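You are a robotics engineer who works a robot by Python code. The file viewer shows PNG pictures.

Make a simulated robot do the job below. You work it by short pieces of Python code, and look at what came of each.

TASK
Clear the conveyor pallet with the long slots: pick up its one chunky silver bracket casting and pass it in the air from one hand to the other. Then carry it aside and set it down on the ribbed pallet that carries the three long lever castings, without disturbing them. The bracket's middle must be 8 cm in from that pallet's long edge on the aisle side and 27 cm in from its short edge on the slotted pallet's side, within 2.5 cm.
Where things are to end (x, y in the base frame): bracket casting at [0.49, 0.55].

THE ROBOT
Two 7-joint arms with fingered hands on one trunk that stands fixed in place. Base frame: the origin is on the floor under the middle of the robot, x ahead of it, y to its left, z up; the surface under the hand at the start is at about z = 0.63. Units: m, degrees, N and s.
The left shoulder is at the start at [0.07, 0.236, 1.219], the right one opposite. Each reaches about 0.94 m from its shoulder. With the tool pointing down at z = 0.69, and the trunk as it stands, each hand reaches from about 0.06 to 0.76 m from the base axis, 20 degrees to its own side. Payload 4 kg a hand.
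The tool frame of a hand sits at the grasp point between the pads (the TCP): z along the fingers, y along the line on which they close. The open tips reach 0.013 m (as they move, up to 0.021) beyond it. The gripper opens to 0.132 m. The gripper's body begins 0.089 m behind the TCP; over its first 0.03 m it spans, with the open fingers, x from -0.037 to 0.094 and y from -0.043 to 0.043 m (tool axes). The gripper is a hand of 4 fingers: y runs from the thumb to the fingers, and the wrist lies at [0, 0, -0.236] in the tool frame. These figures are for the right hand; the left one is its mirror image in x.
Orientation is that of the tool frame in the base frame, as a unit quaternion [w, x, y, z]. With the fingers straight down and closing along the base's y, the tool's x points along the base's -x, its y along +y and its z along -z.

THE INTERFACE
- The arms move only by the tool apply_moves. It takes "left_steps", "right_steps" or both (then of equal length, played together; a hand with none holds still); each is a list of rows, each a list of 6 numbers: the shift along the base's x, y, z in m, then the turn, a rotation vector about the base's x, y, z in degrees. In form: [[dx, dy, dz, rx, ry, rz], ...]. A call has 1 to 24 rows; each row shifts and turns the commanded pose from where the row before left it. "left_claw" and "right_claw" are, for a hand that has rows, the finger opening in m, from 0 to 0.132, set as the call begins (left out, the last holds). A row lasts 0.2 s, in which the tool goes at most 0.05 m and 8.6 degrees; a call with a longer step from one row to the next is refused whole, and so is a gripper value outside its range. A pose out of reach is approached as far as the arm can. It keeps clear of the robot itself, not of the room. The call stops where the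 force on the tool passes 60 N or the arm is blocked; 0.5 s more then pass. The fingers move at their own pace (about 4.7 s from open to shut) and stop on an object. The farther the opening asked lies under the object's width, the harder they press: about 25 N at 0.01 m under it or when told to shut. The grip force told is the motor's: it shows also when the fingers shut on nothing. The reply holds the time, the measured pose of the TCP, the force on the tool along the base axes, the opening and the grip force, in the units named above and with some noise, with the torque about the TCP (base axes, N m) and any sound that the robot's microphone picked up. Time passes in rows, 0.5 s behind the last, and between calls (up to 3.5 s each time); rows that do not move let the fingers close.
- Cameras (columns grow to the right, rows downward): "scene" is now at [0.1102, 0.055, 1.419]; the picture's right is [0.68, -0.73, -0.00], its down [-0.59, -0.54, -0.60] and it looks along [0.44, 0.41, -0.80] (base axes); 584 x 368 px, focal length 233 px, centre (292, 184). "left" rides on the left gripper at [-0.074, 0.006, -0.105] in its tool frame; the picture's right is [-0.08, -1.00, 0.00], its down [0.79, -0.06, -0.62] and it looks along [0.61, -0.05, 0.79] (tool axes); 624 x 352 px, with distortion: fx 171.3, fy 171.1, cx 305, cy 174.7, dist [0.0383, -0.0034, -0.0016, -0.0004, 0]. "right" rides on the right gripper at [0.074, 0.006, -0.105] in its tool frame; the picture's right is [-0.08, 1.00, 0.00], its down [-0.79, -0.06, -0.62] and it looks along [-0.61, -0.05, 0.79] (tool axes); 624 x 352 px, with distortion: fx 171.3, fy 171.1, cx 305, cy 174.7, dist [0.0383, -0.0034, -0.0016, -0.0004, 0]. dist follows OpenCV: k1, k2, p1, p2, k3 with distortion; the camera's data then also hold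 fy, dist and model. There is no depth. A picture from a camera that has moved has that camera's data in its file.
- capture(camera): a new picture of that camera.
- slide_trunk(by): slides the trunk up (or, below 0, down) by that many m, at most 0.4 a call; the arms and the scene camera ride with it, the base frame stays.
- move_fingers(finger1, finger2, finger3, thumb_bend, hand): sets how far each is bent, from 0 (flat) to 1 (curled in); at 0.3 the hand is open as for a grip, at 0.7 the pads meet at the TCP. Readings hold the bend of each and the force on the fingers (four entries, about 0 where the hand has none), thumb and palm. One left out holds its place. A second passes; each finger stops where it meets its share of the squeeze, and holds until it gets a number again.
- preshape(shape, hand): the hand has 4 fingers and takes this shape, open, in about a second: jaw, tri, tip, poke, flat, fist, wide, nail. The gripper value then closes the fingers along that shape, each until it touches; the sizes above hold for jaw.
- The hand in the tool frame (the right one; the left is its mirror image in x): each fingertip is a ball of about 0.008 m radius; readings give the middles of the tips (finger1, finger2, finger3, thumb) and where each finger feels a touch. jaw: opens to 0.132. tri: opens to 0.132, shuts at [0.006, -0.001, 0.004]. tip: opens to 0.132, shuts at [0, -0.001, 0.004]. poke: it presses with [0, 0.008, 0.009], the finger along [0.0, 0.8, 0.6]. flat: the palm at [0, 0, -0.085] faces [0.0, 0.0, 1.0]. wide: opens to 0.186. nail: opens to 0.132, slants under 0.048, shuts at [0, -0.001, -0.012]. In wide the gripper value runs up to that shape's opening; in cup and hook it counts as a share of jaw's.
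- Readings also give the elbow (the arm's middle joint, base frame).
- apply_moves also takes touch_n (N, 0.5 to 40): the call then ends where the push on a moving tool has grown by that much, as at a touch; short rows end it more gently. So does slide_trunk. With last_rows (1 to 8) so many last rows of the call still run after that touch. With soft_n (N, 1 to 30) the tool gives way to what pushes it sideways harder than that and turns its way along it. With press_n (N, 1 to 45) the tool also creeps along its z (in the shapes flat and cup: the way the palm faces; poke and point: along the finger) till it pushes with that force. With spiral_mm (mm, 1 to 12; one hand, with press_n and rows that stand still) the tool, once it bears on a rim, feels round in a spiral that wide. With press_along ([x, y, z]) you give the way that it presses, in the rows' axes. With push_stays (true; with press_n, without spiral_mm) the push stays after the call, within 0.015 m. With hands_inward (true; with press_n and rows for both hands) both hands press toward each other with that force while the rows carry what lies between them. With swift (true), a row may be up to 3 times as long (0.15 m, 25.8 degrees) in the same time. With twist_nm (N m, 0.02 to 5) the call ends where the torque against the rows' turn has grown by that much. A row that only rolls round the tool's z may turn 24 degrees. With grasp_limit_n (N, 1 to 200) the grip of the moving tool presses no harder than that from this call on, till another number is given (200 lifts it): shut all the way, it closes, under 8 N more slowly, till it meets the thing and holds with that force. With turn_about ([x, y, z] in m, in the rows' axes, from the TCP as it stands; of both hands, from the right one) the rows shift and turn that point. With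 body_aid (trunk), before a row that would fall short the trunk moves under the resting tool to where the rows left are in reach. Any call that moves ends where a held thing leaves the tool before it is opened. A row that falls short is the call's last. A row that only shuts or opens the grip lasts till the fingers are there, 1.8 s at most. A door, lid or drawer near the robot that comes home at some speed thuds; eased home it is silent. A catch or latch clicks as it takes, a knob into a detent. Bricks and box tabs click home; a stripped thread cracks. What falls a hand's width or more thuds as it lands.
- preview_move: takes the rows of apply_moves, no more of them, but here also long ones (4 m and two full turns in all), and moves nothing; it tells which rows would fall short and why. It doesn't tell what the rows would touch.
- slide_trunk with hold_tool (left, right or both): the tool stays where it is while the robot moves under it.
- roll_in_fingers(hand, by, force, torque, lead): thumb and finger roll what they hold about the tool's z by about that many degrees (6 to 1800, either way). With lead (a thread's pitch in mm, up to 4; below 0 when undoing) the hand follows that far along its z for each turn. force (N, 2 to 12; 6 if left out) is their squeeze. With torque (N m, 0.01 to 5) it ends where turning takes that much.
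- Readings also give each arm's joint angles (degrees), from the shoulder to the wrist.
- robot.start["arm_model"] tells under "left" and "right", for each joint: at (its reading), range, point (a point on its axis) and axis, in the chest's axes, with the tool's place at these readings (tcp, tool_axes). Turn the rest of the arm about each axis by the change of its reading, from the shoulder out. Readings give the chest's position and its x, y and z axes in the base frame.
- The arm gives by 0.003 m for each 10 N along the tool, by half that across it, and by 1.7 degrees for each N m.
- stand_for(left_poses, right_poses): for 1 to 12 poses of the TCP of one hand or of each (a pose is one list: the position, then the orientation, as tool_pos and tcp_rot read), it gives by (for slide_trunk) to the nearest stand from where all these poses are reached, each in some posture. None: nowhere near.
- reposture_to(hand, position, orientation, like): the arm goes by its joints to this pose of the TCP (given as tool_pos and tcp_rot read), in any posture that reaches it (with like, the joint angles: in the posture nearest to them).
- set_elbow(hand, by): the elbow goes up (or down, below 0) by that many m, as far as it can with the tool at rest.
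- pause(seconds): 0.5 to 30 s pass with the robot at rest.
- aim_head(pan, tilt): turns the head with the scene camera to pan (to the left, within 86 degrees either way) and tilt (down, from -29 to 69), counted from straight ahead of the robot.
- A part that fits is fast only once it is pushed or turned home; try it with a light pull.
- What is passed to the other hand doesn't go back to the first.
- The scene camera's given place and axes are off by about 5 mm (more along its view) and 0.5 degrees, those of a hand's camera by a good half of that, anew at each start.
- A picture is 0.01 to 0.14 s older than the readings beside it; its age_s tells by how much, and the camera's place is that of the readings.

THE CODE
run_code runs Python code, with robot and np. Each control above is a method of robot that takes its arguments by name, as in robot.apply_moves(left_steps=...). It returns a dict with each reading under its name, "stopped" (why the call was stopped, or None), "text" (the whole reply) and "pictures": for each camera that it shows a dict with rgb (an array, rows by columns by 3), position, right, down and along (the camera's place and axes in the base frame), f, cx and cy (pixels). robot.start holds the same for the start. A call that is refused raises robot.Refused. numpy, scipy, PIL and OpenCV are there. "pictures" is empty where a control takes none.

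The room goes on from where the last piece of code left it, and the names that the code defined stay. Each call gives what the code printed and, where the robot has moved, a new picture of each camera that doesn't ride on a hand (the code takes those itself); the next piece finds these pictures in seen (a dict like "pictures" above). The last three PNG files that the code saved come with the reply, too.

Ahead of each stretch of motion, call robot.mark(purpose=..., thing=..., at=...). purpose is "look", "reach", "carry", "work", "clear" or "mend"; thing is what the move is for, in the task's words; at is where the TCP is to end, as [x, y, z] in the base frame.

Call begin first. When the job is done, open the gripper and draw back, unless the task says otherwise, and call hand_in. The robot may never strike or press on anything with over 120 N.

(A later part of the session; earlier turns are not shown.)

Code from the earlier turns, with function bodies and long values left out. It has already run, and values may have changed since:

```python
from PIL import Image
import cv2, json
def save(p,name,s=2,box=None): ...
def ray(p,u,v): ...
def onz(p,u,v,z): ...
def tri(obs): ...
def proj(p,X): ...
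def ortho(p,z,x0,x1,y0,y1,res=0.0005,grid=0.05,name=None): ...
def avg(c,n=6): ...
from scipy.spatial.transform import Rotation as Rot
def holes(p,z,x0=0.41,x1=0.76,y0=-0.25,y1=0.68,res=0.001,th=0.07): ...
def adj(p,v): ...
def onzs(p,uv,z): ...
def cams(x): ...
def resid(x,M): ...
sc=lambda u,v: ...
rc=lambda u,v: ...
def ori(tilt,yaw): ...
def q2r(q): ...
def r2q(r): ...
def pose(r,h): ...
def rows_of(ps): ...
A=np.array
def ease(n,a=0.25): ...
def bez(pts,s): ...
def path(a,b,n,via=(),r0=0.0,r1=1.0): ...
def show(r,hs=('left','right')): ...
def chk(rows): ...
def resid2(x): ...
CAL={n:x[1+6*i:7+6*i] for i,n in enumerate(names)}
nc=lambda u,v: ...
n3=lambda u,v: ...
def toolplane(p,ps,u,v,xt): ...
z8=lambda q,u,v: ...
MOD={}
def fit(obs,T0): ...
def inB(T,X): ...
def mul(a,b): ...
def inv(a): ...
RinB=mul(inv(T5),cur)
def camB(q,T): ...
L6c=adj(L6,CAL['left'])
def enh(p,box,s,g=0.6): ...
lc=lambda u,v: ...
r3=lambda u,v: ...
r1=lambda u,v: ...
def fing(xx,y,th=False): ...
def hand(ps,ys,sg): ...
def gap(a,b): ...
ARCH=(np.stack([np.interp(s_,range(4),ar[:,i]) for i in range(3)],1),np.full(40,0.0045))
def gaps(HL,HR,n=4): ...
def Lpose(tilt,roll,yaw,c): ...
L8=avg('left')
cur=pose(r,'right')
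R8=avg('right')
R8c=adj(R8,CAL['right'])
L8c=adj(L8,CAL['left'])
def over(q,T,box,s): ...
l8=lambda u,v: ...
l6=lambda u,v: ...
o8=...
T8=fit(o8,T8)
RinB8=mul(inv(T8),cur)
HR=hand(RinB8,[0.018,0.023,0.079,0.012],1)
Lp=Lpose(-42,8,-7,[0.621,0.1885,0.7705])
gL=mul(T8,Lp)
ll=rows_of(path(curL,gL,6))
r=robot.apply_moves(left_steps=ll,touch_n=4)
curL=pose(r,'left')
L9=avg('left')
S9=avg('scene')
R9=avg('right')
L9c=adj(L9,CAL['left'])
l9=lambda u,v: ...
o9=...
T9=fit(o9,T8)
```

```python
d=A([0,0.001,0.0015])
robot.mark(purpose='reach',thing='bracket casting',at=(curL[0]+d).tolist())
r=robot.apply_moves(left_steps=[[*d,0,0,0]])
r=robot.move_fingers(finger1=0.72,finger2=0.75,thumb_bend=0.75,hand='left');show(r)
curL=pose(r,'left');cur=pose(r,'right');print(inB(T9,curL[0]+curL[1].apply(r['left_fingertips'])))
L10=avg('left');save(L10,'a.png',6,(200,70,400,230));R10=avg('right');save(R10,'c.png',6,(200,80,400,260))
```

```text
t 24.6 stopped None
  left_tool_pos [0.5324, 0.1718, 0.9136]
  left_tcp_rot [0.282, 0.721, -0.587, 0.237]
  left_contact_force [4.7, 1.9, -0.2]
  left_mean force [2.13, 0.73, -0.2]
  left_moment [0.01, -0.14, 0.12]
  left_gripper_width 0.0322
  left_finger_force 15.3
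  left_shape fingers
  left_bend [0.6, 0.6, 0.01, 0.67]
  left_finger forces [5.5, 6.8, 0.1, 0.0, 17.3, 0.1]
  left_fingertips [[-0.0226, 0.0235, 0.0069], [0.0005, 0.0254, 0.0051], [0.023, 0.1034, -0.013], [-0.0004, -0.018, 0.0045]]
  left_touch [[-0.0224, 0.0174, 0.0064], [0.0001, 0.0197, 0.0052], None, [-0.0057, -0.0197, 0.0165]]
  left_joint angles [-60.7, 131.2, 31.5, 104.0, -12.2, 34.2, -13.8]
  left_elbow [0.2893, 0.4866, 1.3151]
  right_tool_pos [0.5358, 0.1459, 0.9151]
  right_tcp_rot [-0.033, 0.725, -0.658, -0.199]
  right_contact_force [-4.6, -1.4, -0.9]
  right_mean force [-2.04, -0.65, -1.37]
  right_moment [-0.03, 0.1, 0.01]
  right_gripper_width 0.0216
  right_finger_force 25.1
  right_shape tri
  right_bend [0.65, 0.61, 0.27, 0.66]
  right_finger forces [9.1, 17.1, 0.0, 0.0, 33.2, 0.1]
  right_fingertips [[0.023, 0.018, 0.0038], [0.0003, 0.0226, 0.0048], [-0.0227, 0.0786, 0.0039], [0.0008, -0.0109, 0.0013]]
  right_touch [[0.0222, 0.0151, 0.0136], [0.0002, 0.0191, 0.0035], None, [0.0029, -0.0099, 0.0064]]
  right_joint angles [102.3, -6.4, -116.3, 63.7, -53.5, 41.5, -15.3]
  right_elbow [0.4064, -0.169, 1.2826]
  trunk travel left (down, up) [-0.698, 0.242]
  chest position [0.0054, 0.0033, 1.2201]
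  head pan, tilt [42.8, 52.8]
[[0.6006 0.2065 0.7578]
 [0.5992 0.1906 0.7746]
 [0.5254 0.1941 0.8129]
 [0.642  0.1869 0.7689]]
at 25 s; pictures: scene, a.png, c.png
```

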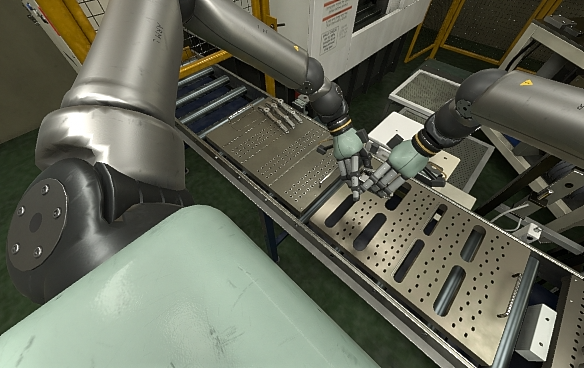

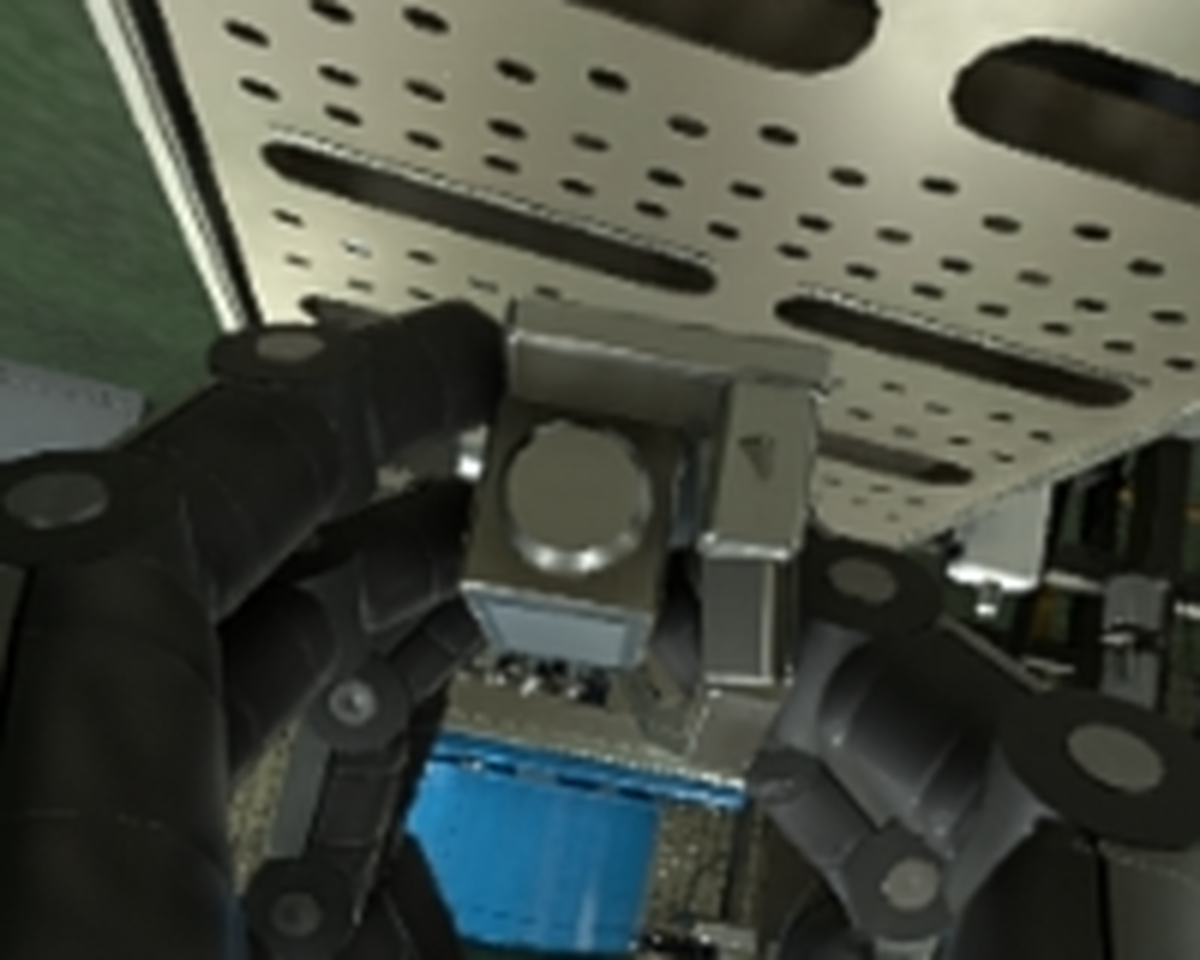

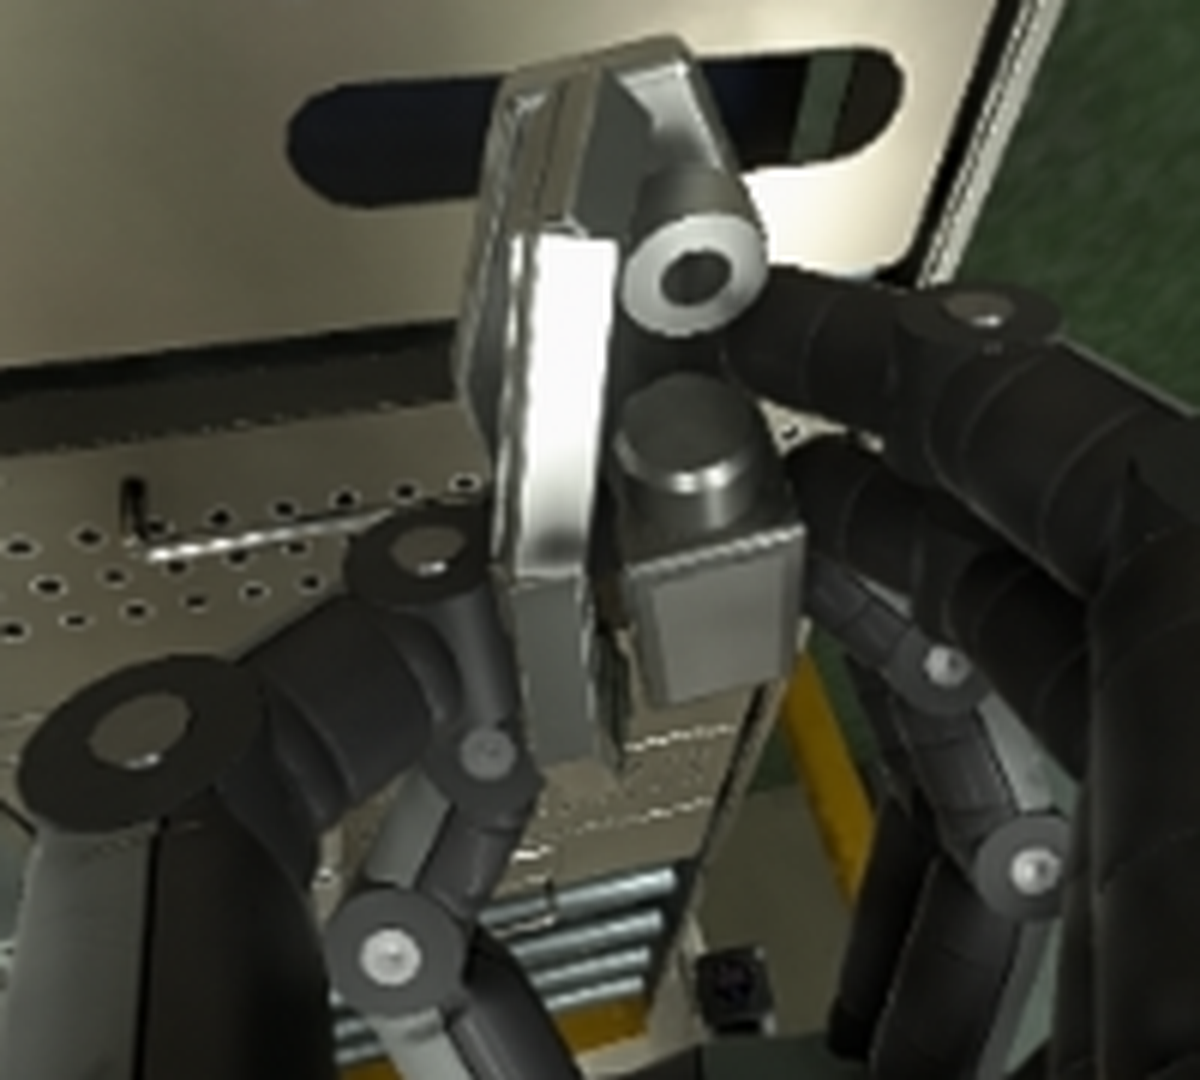

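```python
r=robot.pause(seconds=0.5);show(r)
curL=pose(r,'left');cur=pose(r,'right')
L10=avg('left');R10=avg('right')
Image.fromarray(enh(L10,(265,105,375,225),9)).save('a.png');Image.fromarray(enh(R10,(245,150,375,260),9)).save('b.png')
```

```text
t 25.1 stopped None
  left_tool_pos [0.5323, 0.1718, 0.9136]
  left_tcp_rot [0.281, 0.721, -0.587, 0.238]
  left_contact_force [4.6, 1.9, 0.2]
  left_mean force [4.31, 1.56, 0.25]
  left_moment [0.05, -0.11, 0.13]
  left_gripper_width 0.0322
  left_finger_force 14.5
  left_shape fingers
  left_bend [0.6, 0.6, 0.01, 0.67]
  left_finger forces [5.7, 7.0, 0.0, 0.0, 17.4, 0.0]
  left_fingertips [[-0.0226, 0.0235, 0.0069], [0.0005, 0.0254, 0.0051], [0.023, 0.1034, -0.013], [-0.0004, -0.018, 0.0045]]
  left_touch [[-0.0222, 0.0179, 0.0065], [-0.0001, 0.019, 0.0051], None, [-0.0062, -0.0202, 0.0163]]
  left_joint angles [-60.7, 131.1, 31.5, 104.1, -12.2, 34.1, -13.8]
  left_elbow [0.2893, 0.4866, 1.3151]
  right_tool_pos [0.5358, 0.1459, 0.9151]
  right_tcp_rot [-0.031, 0.724, -0.66, -0.198]
  right_contact_force [-4.1, -1.7, -1.6]
  right_mean force [-4.84, -1.4, -1.68]
  right_moment [-0.06, 0.08, -0.05]
  right_gripper_width 0.0216
  right_finger_force 25.0
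  right_shape tri
  right_bend [0.65, 0.61, 0.27, 0.66]
  right_finger forces [9.1, 17.1, 0.0, 0.1, 33.4, 0.1]
  right_fingertips [[0.023, 0.018, 0.0038], [0.0003, 0.0226, 0.0048], [-0.0227, 0.0786, 0.0039], [0.0008, -0.0109, 0.0013]]
  right_touch [[0.0219, 0.0166, 0.0126], [0.0001, 0.0191, 0.0035], None, [0.0033, -0.0097, 0.0056]]
  right_joint angles [102.3, -6.4, -116.3, 63.6, -53.5, 41.6, -15.2]
  right_elbow [0.4064, -0.169, 1.2826]
  trunk travel left (down, up) [-0.698, 0.242]
  chest position [0.0054, 0.0033, 1.2201]
  head pan, tilt [42.8, 52.8]
at 25 s; pictures: scene, a.png, b.png
```

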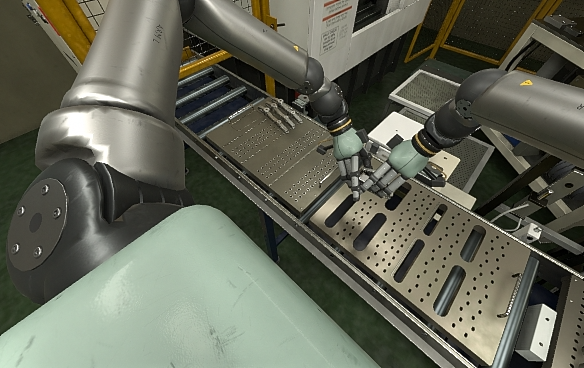

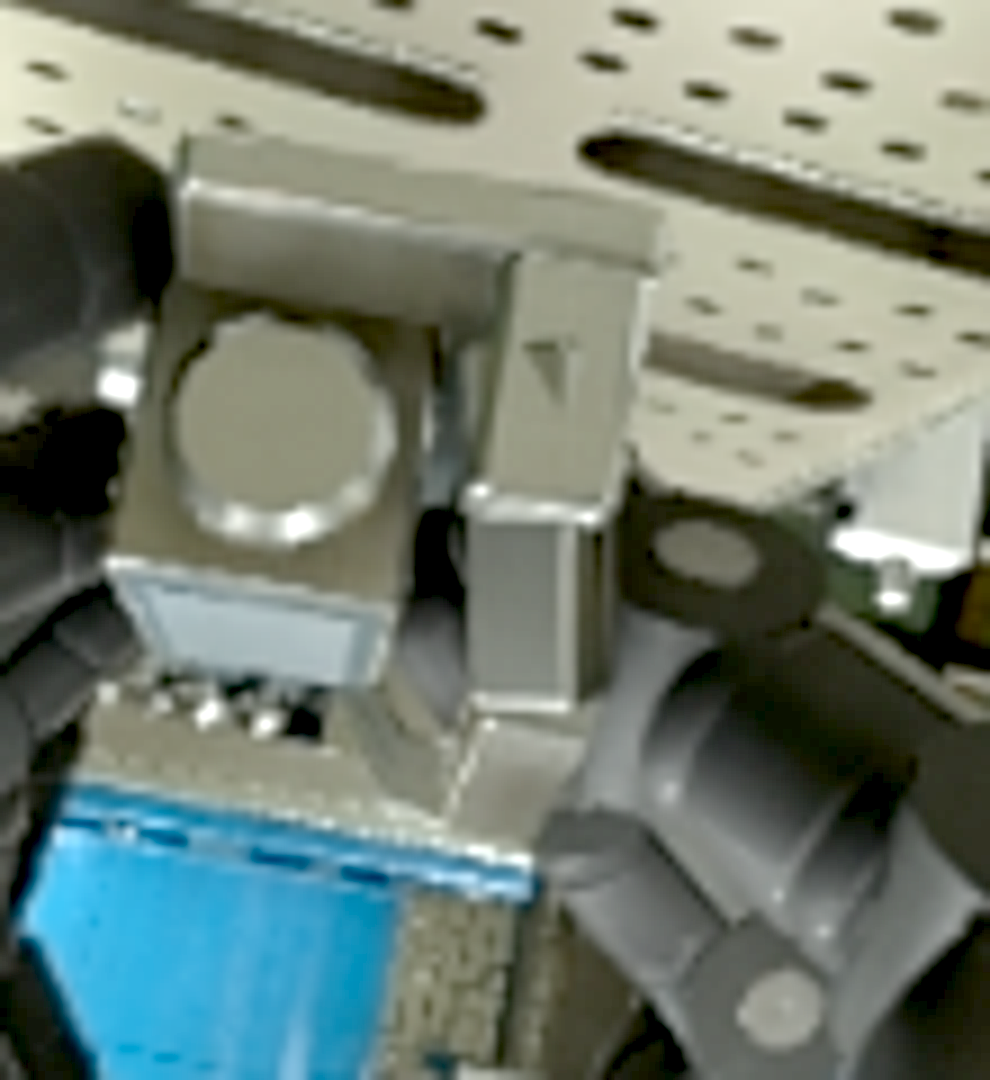

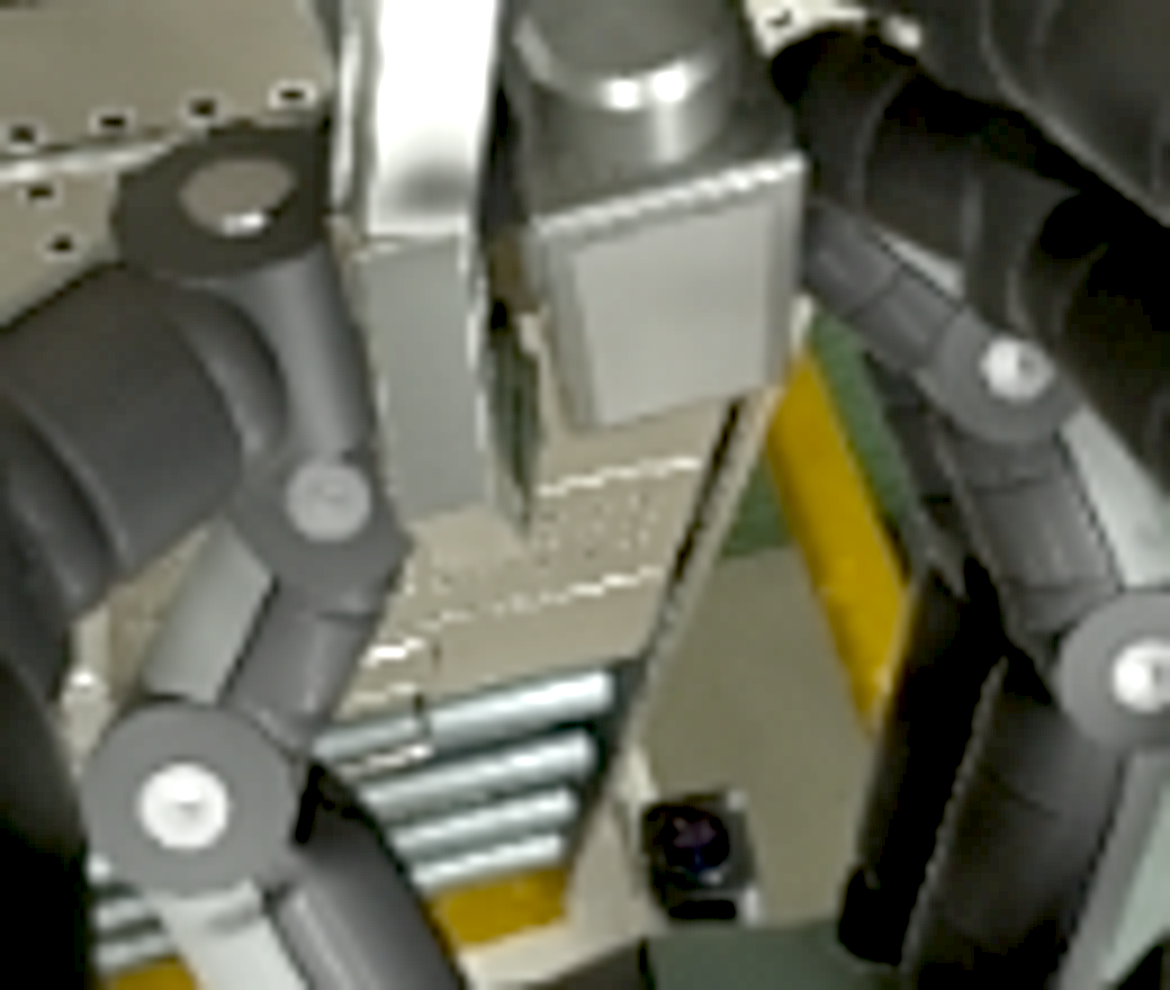

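```python
print(inB(T9,curL[0]+curL[1].apply([t for t in r['left_touch'] if t])))
robot.mark(purpose='mend',thing='bracket casting',at=(curL[0]+[0,0,0.0015]).tolist())
r=robot.move_fingers(thumb_bend=0.60,hand='left');show(r,['left'])
curL=pose(r,'left')
ax=T9[1].apply(Rot.from_euler('z',-7,degrees=True).apply([0,1,0]))
r=robot.apply_moves(left_steps=[[0,0,0.0002,*(ax*-2.0)]]*2,turn_about=curL[1].apply([-0.011,0.018,0.006]).tolist())
curL=pose(r,'left');print(inB(T9,curL[0]+curL[1].apply([[-0.0062,-0.0202,0.0163]]+r['left_fingertips'])),r['left_finger forces'],r['right_finger forces'])
r=robot.move_fingers(finger1=0.72,finger2=0.76,thumb_bend=0.8,hand='left');show(r)
curL=pose(r,'left');cur=pose(r,'right');print(inB(T9,curL[0]+curL[1].apply(r['left_fingertips'])));print(inB(T9,curL[0]+curL[1].apply([t for t in r['left_touch'] if t])))
L10=avg('left');R10=avg('right')
Image.fromarray(enh(L10,(265,105,375,225),9)).save('a.png');Image.fromarray(enh(R10,(245,150,375,260),9)).save('b.png')
```

```text
[[0.6062 0.2058 0.7575]
 [0.6054 0.1904 0.7734]
 [0.6421 0.1833 0.7561]]
t 26.3 stopped None
  left_tool_pos [0.5289, 0.1707, 0.913]
  left_tcp_rot [0.284, 0.72, -0.588, 0.236]
  left_contact_force [0.7, 0.1, 0.3]
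  left_mean force [1.25, 0.47, 0.14]
  left_moment [-0.01, 0.0, 0.01]
  left_gripper_width 0.0409
  left_finger_force 0.0
  left_shape fingers
  left_bend [0.6, 0.6, 0.01, 0.59]
  left_finger forces [0.1, 0.1, 0.0, 0.0, 0.4, 0.0]
  left_fingertips [[-0.0235, 0.0228, 0.0084], [0.0007, 0.0236, 0.0053], [0.023, 0.1034, -0.013], [-0.0005, -0.0279, 0.0036]]
  left_touch [None, None, None, [-0.0057, -0.0243, 0.0099]]
  left_joint angles [-60.8, 131.2, 31.5, 104.1, -12.2, 34.5, -13.8]
  left_elbow [0.2941, 0.4874, 1.3162]
  trunk travel left (down, up) [-0.698, 0.242]
  chest position [0.0054, 0.0033, 1.2201]
  head pan, tilt [42.8, 52.8]
[[0.6397 0.1821 0.7592]
 [0.5988 0.2052 0.7564]
 [0.5974 0.1893 0.775 ]
 [0.5198 0.1941 0.8089]
 [0.6473 0.1842 0.7718]] [0.1, 0.0, 0.0, 0.0, 0.2, 0.0] [8.1, 16.3, 0.0, 0.0, 36.7, 0.1]
t 28.1 stopped None
  left_tool_pos [0.5295, 0.1697, 0.915]
  left_tcp_rot [0.268, 0.713, -0.598, 0.249]
  left_contact_force [2.8, -0.3, 1.0]
  left_mean force [1.53, -0.27, 0.0]
  left_moment [-0.06, 0.48, -0.19]
  left_gripper_width 0.0271
  left_finger_force 20.5
  left_shape fingers
  left_bend [0.62, 0.61, 0.01, 0.64]
  left_finger forces [9.5, 10.3, 0.0, 0.0, 22.1, 0.0]
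  left_fingertips [[-0.0235, 0.0217, 0.0076], [-0.0002, 0.0223, 0.006], [0.023, 0.1034, -0.013], [-0.0006, -0.0137, -0.0007]]
  left_touch [[-0.0227, 0.0151, 0.0062], [0.0001, 0.017, 0.0051], None, [0.0018, -0.0184, -0.0194]]
  left_joint angles [-59.6, 130.5, 30.8, 106.1, -12.0, 31.6, -15.6]
  left_elbow [0.291, 0.4898, 1.3152]
  right_tool_pos [0.5388, 0.1472, 0.9169]
  right_tcp_rot [-0.039, 0.729, -0.655, -0.194]
  right_contact_force [-2.6, 0.4, 0.9]
  right_mean force [-1.56, 0.4, -0.1]
  right_moment [0.09, -0.46, 0.26]
  right_gripper_width 0.0184
  right_finger_force 24.8
  right_shape tri
  right_bend [0.73, 0.59, 0.27, 0.67]
  right_finger forces [0.0, 21.6, 0.0, 0.0, 29.6, 0.0]
  right_fingertips [[0.0227, 0.003, -0.0012], [0.0002, 0.0263, 0.0048], [-0.0227, 0.0786, 0.0039], [0.0001, -0.0113, 0.001]]
  right_touch [None, [-0.001, 0.0213, 0.0047], None, [0.0031, -0.0079, 0.0091]]
  right_joint angles [102.6, -6.0, -116.0, 64.5, -53.1, 40.4, -15.3]
  right_elbow [0.4062, -0.1705, 1.2796]
  trunk travel left (down, up) [-0.698, 0.242]
  chest position [0.0053, 0.0033, 1.2201]
  head pan, tilt [42.8, 52.8]
[[0.6    0.2054 0.7567]
 [0.5988 0.1892 0.7735]
 [0.5205 0.1943 0.8099]
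 [0.6354 0.1895 0.7751]]
[[0.6067 0.2049 0.7577]
 [0.6041 0.1889 0.7739]
 [0.6426 0.1994 0.7902]]
at 28 s; pictures: scene, a.png, b.png
```

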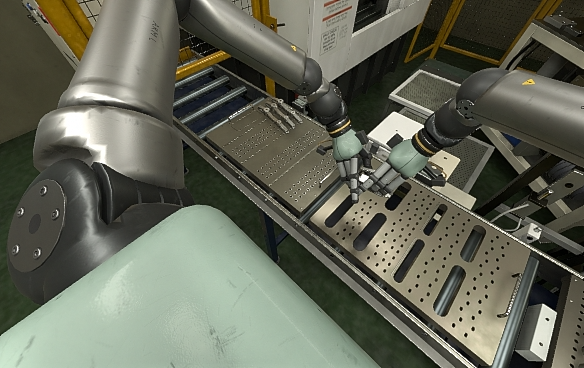

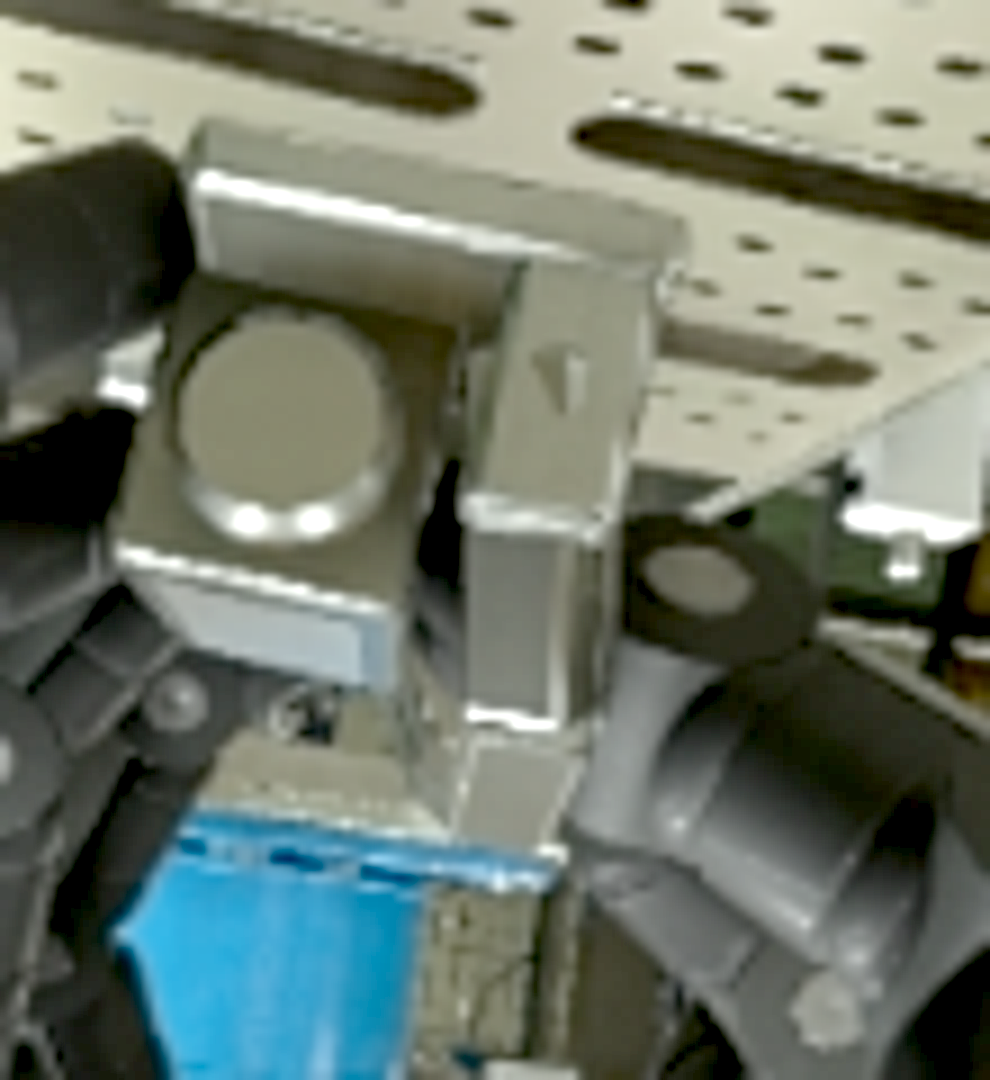

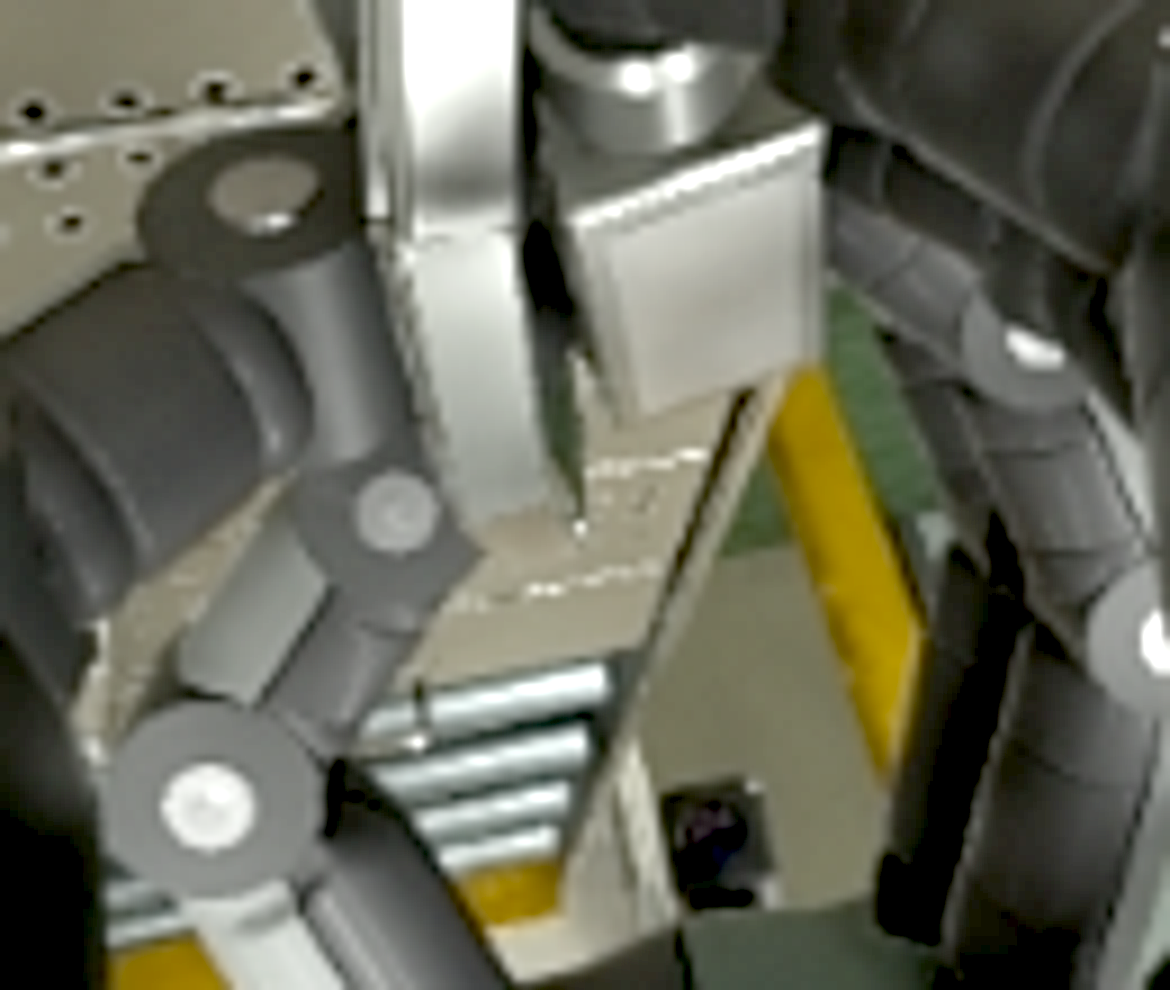

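```python
robot.mark(purpose='clear',thing='bracket casting',at=[0.50,-0.08,1.02])
r=robot.move_fingers(finger1=0.52,finger2=0.52,hand='right');show(r)
curL=pose(r,'left');cur=pose(r,'right')
L11=avg('left');R11=avg('right')
save(L11,'a.png',8,(255,100,375,225));save(R11,'b.png',8,(245,80,385,215))
```

```text
t 29.4 stopped None
  left_tool_pos [0.5291, 0.1698, 0.9147]
  left_tcp_rot [0.261, 0.714, -0.598, 0.253]
  left_contact_force [-2.5, -1.1, 0.2]
  left_mean force [-0.1, -0.51, -0.06]
  left_moment [0.09, 0.1, 0.0]
  left_gripper_width 0.0258
  left_finger_force 19.6
  left_shape fingers
  left_bend [0.62, 0.6, 0.01, 0.65]
  left_finger forces [9.3, 10.8, 0.1, 0.0, 17.9, 0.0]
  left_fingertips [[-0.0235, 0.0217, 0.0076], [0.0002, 0.0245, 0.007], [0.023, 0.1034, -0.013], [-0.0002, -0.0128, -0.002]]
  left_touch [[-0.0221, 0.0157, 0.0067], [0.0013, 0.0185, 0.0058], None, [-0.0011, -0.0046, 0.0008]]
  left_joint angles [-59.3, 130.2, 30.6, 106.8, -12.0, 30.6, -16.0]
  left_elbow [0.2878, 0.49, 1.3152]
  right_tool_pos [0.5391, 0.1455, 0.9166]
  right_tcp_rot [-0.036, 0.725, -0.659, -0.197]
  right_contact_force [2.1, 0.1, 2.7]
  right_mean force [0.16, 0.24, 2.26]
  right_moment [0.02, -0.02, 0.03]
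  right_gripper_width 0.038
  right_finger_force 1.1
  right_shape fingers
  right_bend [0.52, 0.52, 0.27, 0.68]
  right_finger forces [0.1, 0.0, 0.0, 0.0, 3.6, 0.1]
  right_fingertips [[0.0225, 0.0368, 0.0055], [-0.0007, 0.0371, 0.0048], [-0.0227, 0.0786, 0.0039], [0.0002, -0.0098, 0.0023]]
  right_touch [None, None, None, [0.0036, -0.0074, 0.0098]]
  right_joint angles [102.5, -6.3, -116.3, 63.5, -53.4, 41.4, -15.2]
  right_elbow [0.4063, -0.1689, 1.2818]
  trunk travel left (down, up) [-0.698, 0.242]
  chest position [0.0053, 0.0034, 1.2201]
  head pan, tilt [42.8, 52.8]
at 29 s; pictures: scene, a.png, b.png
```

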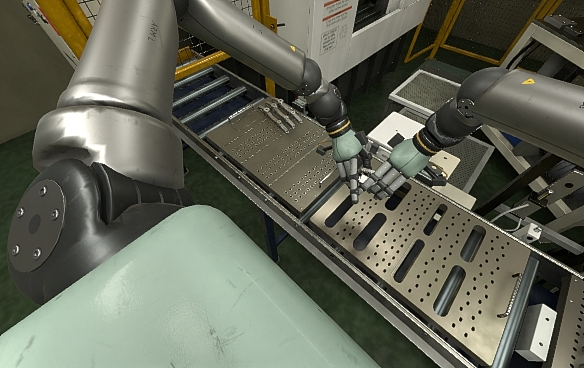

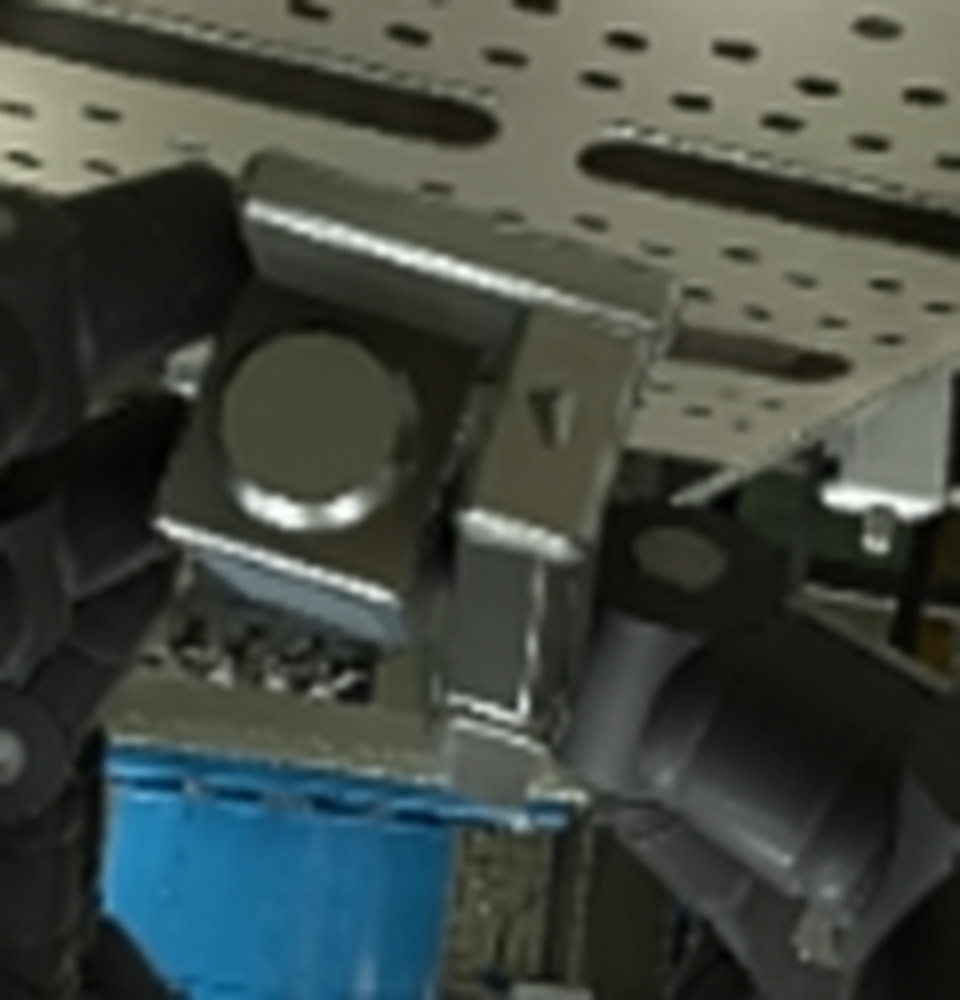

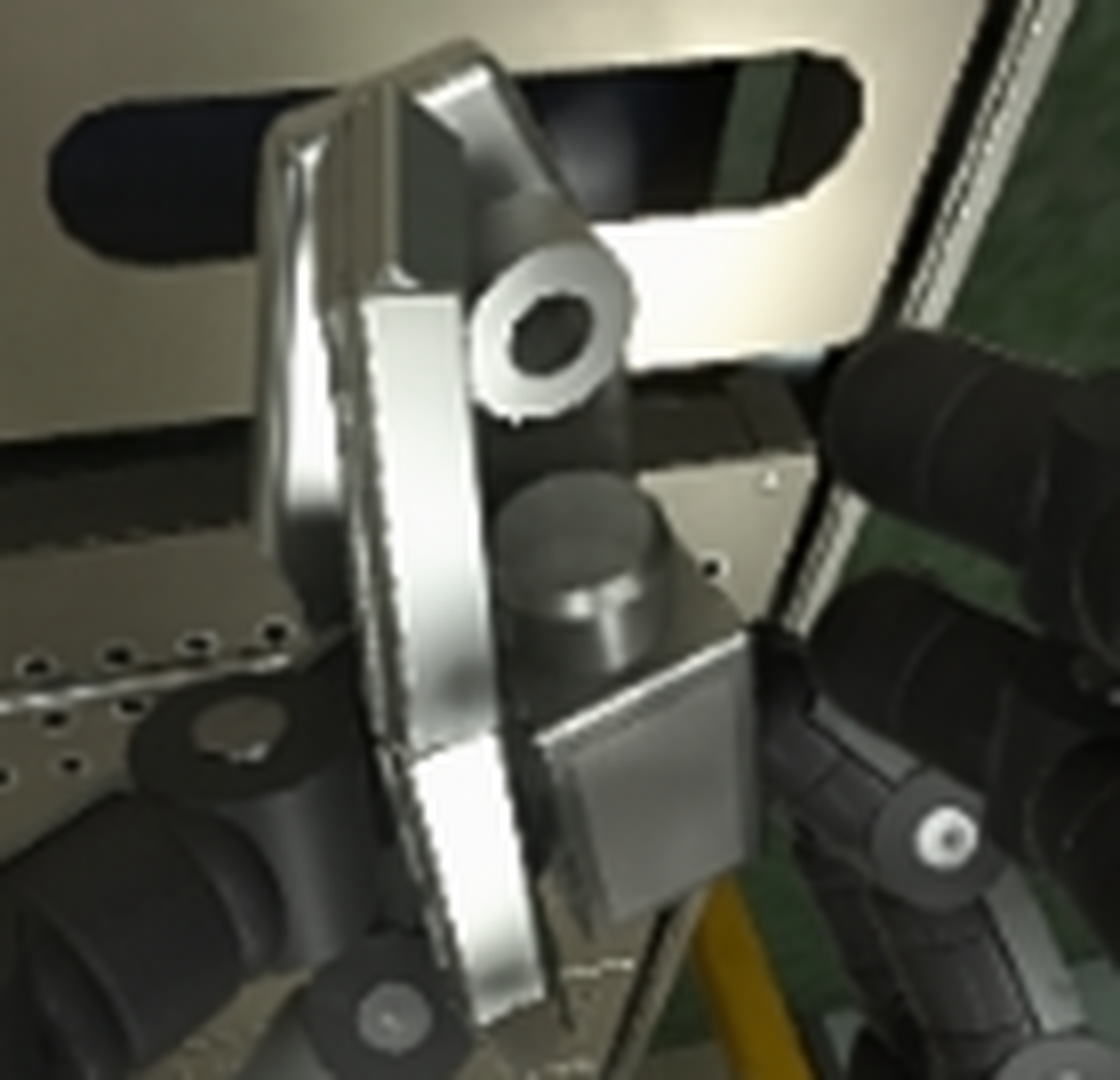

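```python
L11c=adj(L11,CAL['left']);R11c=adj(R11,CAL['right'])
lz=lambda q,u,v:(q,255+u/8,100+v/8)
o11=[(k,z8(R11c,*uv)) for k,uv in dict(boss=(552,335),NR=(752,632),FR=(538,742),NL=(755,860),FL=(585,938),k1=(448,748),k0=(412,295),tipNR=(487,65)).items()]
o11l=[(k,lz(L11c,*uv)) for k,uv in dict(NL=(155,522),FL=(405,602),baseNL=(243,205),baseFL=(668,335),k3=(505,712),NR=(207,578),FR=(408,645)).items()]
Tr=fit(o11,T9);T11=fit(o11+o11l,T9)
for T in (Tr,T11):
    print('L tips',inB(T,curL[0]+curL[1].apply(r['left_fingertips'])));print('L touch',inB(T,curL[0]+curL[1].apply([t for t in r['left_touch'] if t])))
    print('R thumb',inB(T,cur[0]+cur[1].apply([r['right_fingertips'][3],r['right_touch'][3],[0,-0.02,0.004],[0,-0.03,0.004],[0,-0.04,0.004]])))
```

```text
rms 0.6031375316628611 [0.5397 0.1516 0.8892] [  3.5176 -11.5236  19.4718]
rms 1.069490005539588 [0.5398 0.1512 0.8901] [  4.257  -12.1672  19.6031]
L tips [[0.6033 0.2033 0.7595]
 [0.602  0.1873 0.7772]
 [0.5351 0.1998 0.8274]
 [0.6401 0.1864 0.773 ]]
L touch [[0.6093 0.2018 0.7595]
 [0.6081 0.1862 0.7772]
 [0.6314 0.1868 0.7727]]
R thumb [[0.6371 0.1598 0.7715]
 [0.6315 0.1598 0.765 ]
 [0.6457 0.1584 0.7661]
 [0.6547 0.1563 0.7621]
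 [0.6636 0.1542 0.7582]]
L tips [[0.6033 0.2038 0.7585]
 [0.6022 0.188  0.7763]
 [0.536  0.2012 0.8272]
 [0.6403 0.187  0.7717]]
L touch [[0.6093 0.2022 0.7584]
 [0.6083 0.1868 0.7763]
 [0.6316 0.1873 0.7715]]
R thumb [[0.6372 0.1603 0.7705]
 [0.6316 0.1603 0.7641]
 [0.6458 0.1589 0.7649]
 [0.6547 0.1567 0.7609]
 [0.6636 0.1545 0.7569]]
at 29 s; pictures: none, as the robot has not moved
```

```python
HL=hand(mul(inv(T11),curL),[0.0217,0.0245,0.103,0.0128],-1);HL['arch']=ARCH
def G_(p,yt): return [tuple(map(str,g)) for g in gaps(hand(mul(inv(T11),p),[0.037,0.037,0.079,yt],1),HL,3)]
print('now',G_(cur,0.0098))
for dB in ([0.004,-0.002,0.003],[0.005,-0.003,0.004],[0.003,-0.003,0.005]):
    d=T11[1].apply(dB);p=(cur[0]+d,cur[1]);print(dB,d,G_(p,0.0098),G_(p,0.025),G_(p,0.048))
    print(inB(T11,p[0]+p[1].apply([[0.006,-0.007,0.012],[0.006,-0.013,0.0145],[0.006,-0.02,0.016]])))
d=T11[1].apply([0.005,-0.003,0.004]);p1=(cur[0]+d,cur[1])
park=(A([0.50,-0.10,1.03]),ori(20,5))
ps=path(p1,park,14,via=[p1[0]+[0.012,-0.04,0.055]],r0=0.25)
for p in ps[:8]:
    print(G_(p,0.048),inB(T11,p[0]+p[1].apply([[0,-0.048,0.004],[0,0.037,0.005]])).ravel())
```

```text
now [('5.0', 'th', 'arch'), ('5.5', 'f3', 'f3'), ('6.3', 'f2', 'f2')]
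[0.004, -0.002, 0.003] [ 0.0038 -0.0009  0.0037] [('3.5', 'th', 'arch'), ('6.4', 'f3', 'f3'), ('8.4', 'f2', 'f2')] [('6.4', 'f3', 'f3'), ('8.4', 'f2', 'f2'), ('13.8', 'f3', 'f2')] [('6.4', 'f3', 'f3'), ('8.4', 'f2', 'f2'), ('13.8', 'f3', 'f2')]
[[0.6337 0.1569 0.7647]
 [0.6382 0.1565 0.7601]
 [0.644  0.1555 0.7559]]
[0.005, -0.003, 0.004] [ 0.0048 -0.0016  0.0049] [('2.9', 'th', 'arch'), ('6.8', 'f3', 'f3'), ('9.6', 'f2', 'f2')] [('6.8', 'f3', 'f3'), ('9.6', 'f2', 'f2'), ('14.1', 'f3', 'f2')] [('6.8', 'f3', 'f3'), ('9.6', 'f2', 'f2'), ('14.1', 'f3', 'f2')]
[[0.6347 0.1559 0.7657]
 [0.6392 0.1555 0.7611]
 [0.645  0.1545 0.7569]]
[0.003, -0.003, 0.005] [ 0.0028 -0.0024  0.0054] [('1.2', 'th', 'arch'), ('5.4', 'f3', 'f3'), ('10.5', 'f2', 'f2')] [('5.4', 'f3', 'f3'), ('10.5', 'f2', 'f2'), ('14.1', 'th', 'arch')] [('5.4', 'f3', 'f3'), ('10.5', 'f2', 'f2'), ('16.0', 'f3', 'f2')]
[[0.6327 0.1559 0.7667]
 [0.6372 0.1555 0.7621]
 [0.643  0.1545 0.7579]]
[('6.8', 'f3', 'f3'), ('9.6', 'f2', 'f2'), ('14.1', 'f3', 'f2')] [0.6757 0.1498 0.7576 0.5998 0.1686 0.7911]
[('6.6', 'f3', 'f3'), ('12.1', 'f2', 'f2'), ('15.6', 'f3', 'f2')] [0.676  0.1482 0.7598 0.6002 0.167  0.7933]
[('6.5', 'f3', 'f3'), ('19.7', 'f2', 'f2'), ('20.8', 'f3', 'f2')] [0.6765 0.1433 0.766  0.6007 0.162  0.7994]
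[('10.9', 'f3', 'f3'), ('29.6', 'f2', 'arch'), ('30.6', 'th', 'arch')] [0.6761 0.1348 0.7752 0.6002 0.1535 0.8086]
[('21.8', 'f3', 'f3'), ('29.6', 'th', 'arch'), ('36.4', 'f2', 'arch')] [0.6739 0.1235 0.7858 0.598  0.1422 0.8193]
[('34.9', 'th', 'arch'), ('35.0', 'f3', 'f3'), ('47.7', 'f2', 'arch')] [0.6704 0.1099 0.7979 0.5939 0.129  0.8297]
[('46.7', 'th', 'arch'), ('50.9', 'f3', 'f3'), ('63.3', 'f2', 'arch')] [0.6651 0.0942 0.8106 0.588  0.1138 0.8404]
[('63.9', 'th', 'arch'), ('69.1', 'f3', 'f3'), ('82.7', 'f2', 'arch')] [0.6581 0.0766 0.8237 0.5803 0.0966 0.8516]
at 29 s; pictures: none, as the robot has not moved
```

```python
robot.mark(purpose='clear',thing='bracket casting',at=park[0].tolist())
r=robot.apply_moves(right_steps=[[*(d/2),0,0,0]]*2);print(r['stopped'],r['left_finger forces'],r['right_finger forces'],r.get('right_touch'),r['right_tool_pos'])
assert min(r['left_finger forces'][i] for i in (0,1,4))>3
r=robot.move_fingers(thumb_bend=0.5,hand='right');show(r)
curL=pose(r,'left');cur=pose(r,'right')
L12=avg('left');R12=avg('right')
save(L12,'a.png',8,(255,100,375,225));save(R12,'b.png',8,(245,80,385,215))
```

```text
None [9.7, 10.6, 0.0, 0.0, 21.7, 0.1] [0.1, 0.1, 0.0, 0.0, 0.2, 0.1] None [0.5435, 0.1452, 0.9192]
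t 31.1 stopped None
  left_tool_pos [0.5295, 0.1704, 0.9152]
  left_tcp_rot [0.262, 0.713, -0.599, 0.254]
  left_contact_force [0.7, 0.3, -1.2]
  left_mean force [0.09, 0.03, -0.31]
  left_moment [0.04, 0.0, 0.01]
  left_gripper_width 0.0255
  left_finger_force 21.5
  left_shape fingers
  left_bend [0.62, 0.6, 0.01, 0.65]
  left_finger forces [9.8, 10.9, 0.0, 0.1, 22.4, 0.0]
  left_fingertips [[-0.0235, 0.0217, 0.0076], [0.0002, 0.0245, 0.007], [0.023, 0.1034, -0.013], [0.0005, -0.011, -0.0005]]
  left_touch [[-0.0216, 0.0155, 0.0059], [0.0018, 0.0193, 0.0048], None, [-0.0016, -0.0058, 0.003]]
  left_joint angles [-59.2, 130.1, 30.6, 106.8, -11.9, 30.6, -16.0]
  left_elbow [0.284, 0.4909, 1.3191]
  right_tool_pos [0.5435, 0.1454, 0.9192]
  right_tcp_rot [-0.035, 0.725, -0.659, -0.198]
  right_contact_force [-0.4, -0.4, 0.2]
  right_mean force [-0.01, -0.14, 0.2]
  right_moment [-0.02, 0.0, 0.0]
  right_gripper_width 0.069
  right_finger_force 0.1
  right_shape fingers
  right_bend [0.52, 0.52, 0.27, 0.49]
  right_finger forces [0.0, 0.0, 0.1, 0.0, 0.0, 0.0]
  right_fingertips [[0.0235, 0.0385, 0.0058], [0.0005, 0.0375, 0.0056], [-0.0227, 0.0786, 0.0039], [0.0004, -0.0431, 0.0039]]
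  right_joint angles [102.8, -6.8, -116.8, 62.1, -53.5, 42.7, -15.9]
  right_elbow [0.4065, -0.1678, 1.2799]
  trunk travel left (down, up) [-0.698, 0.242]
  chest position [0.0053, 0.0034, 1.2201]
  head pan, tilt [42.8, 52.8]
at 31 s; pictures: scene, a.png, b.png
```

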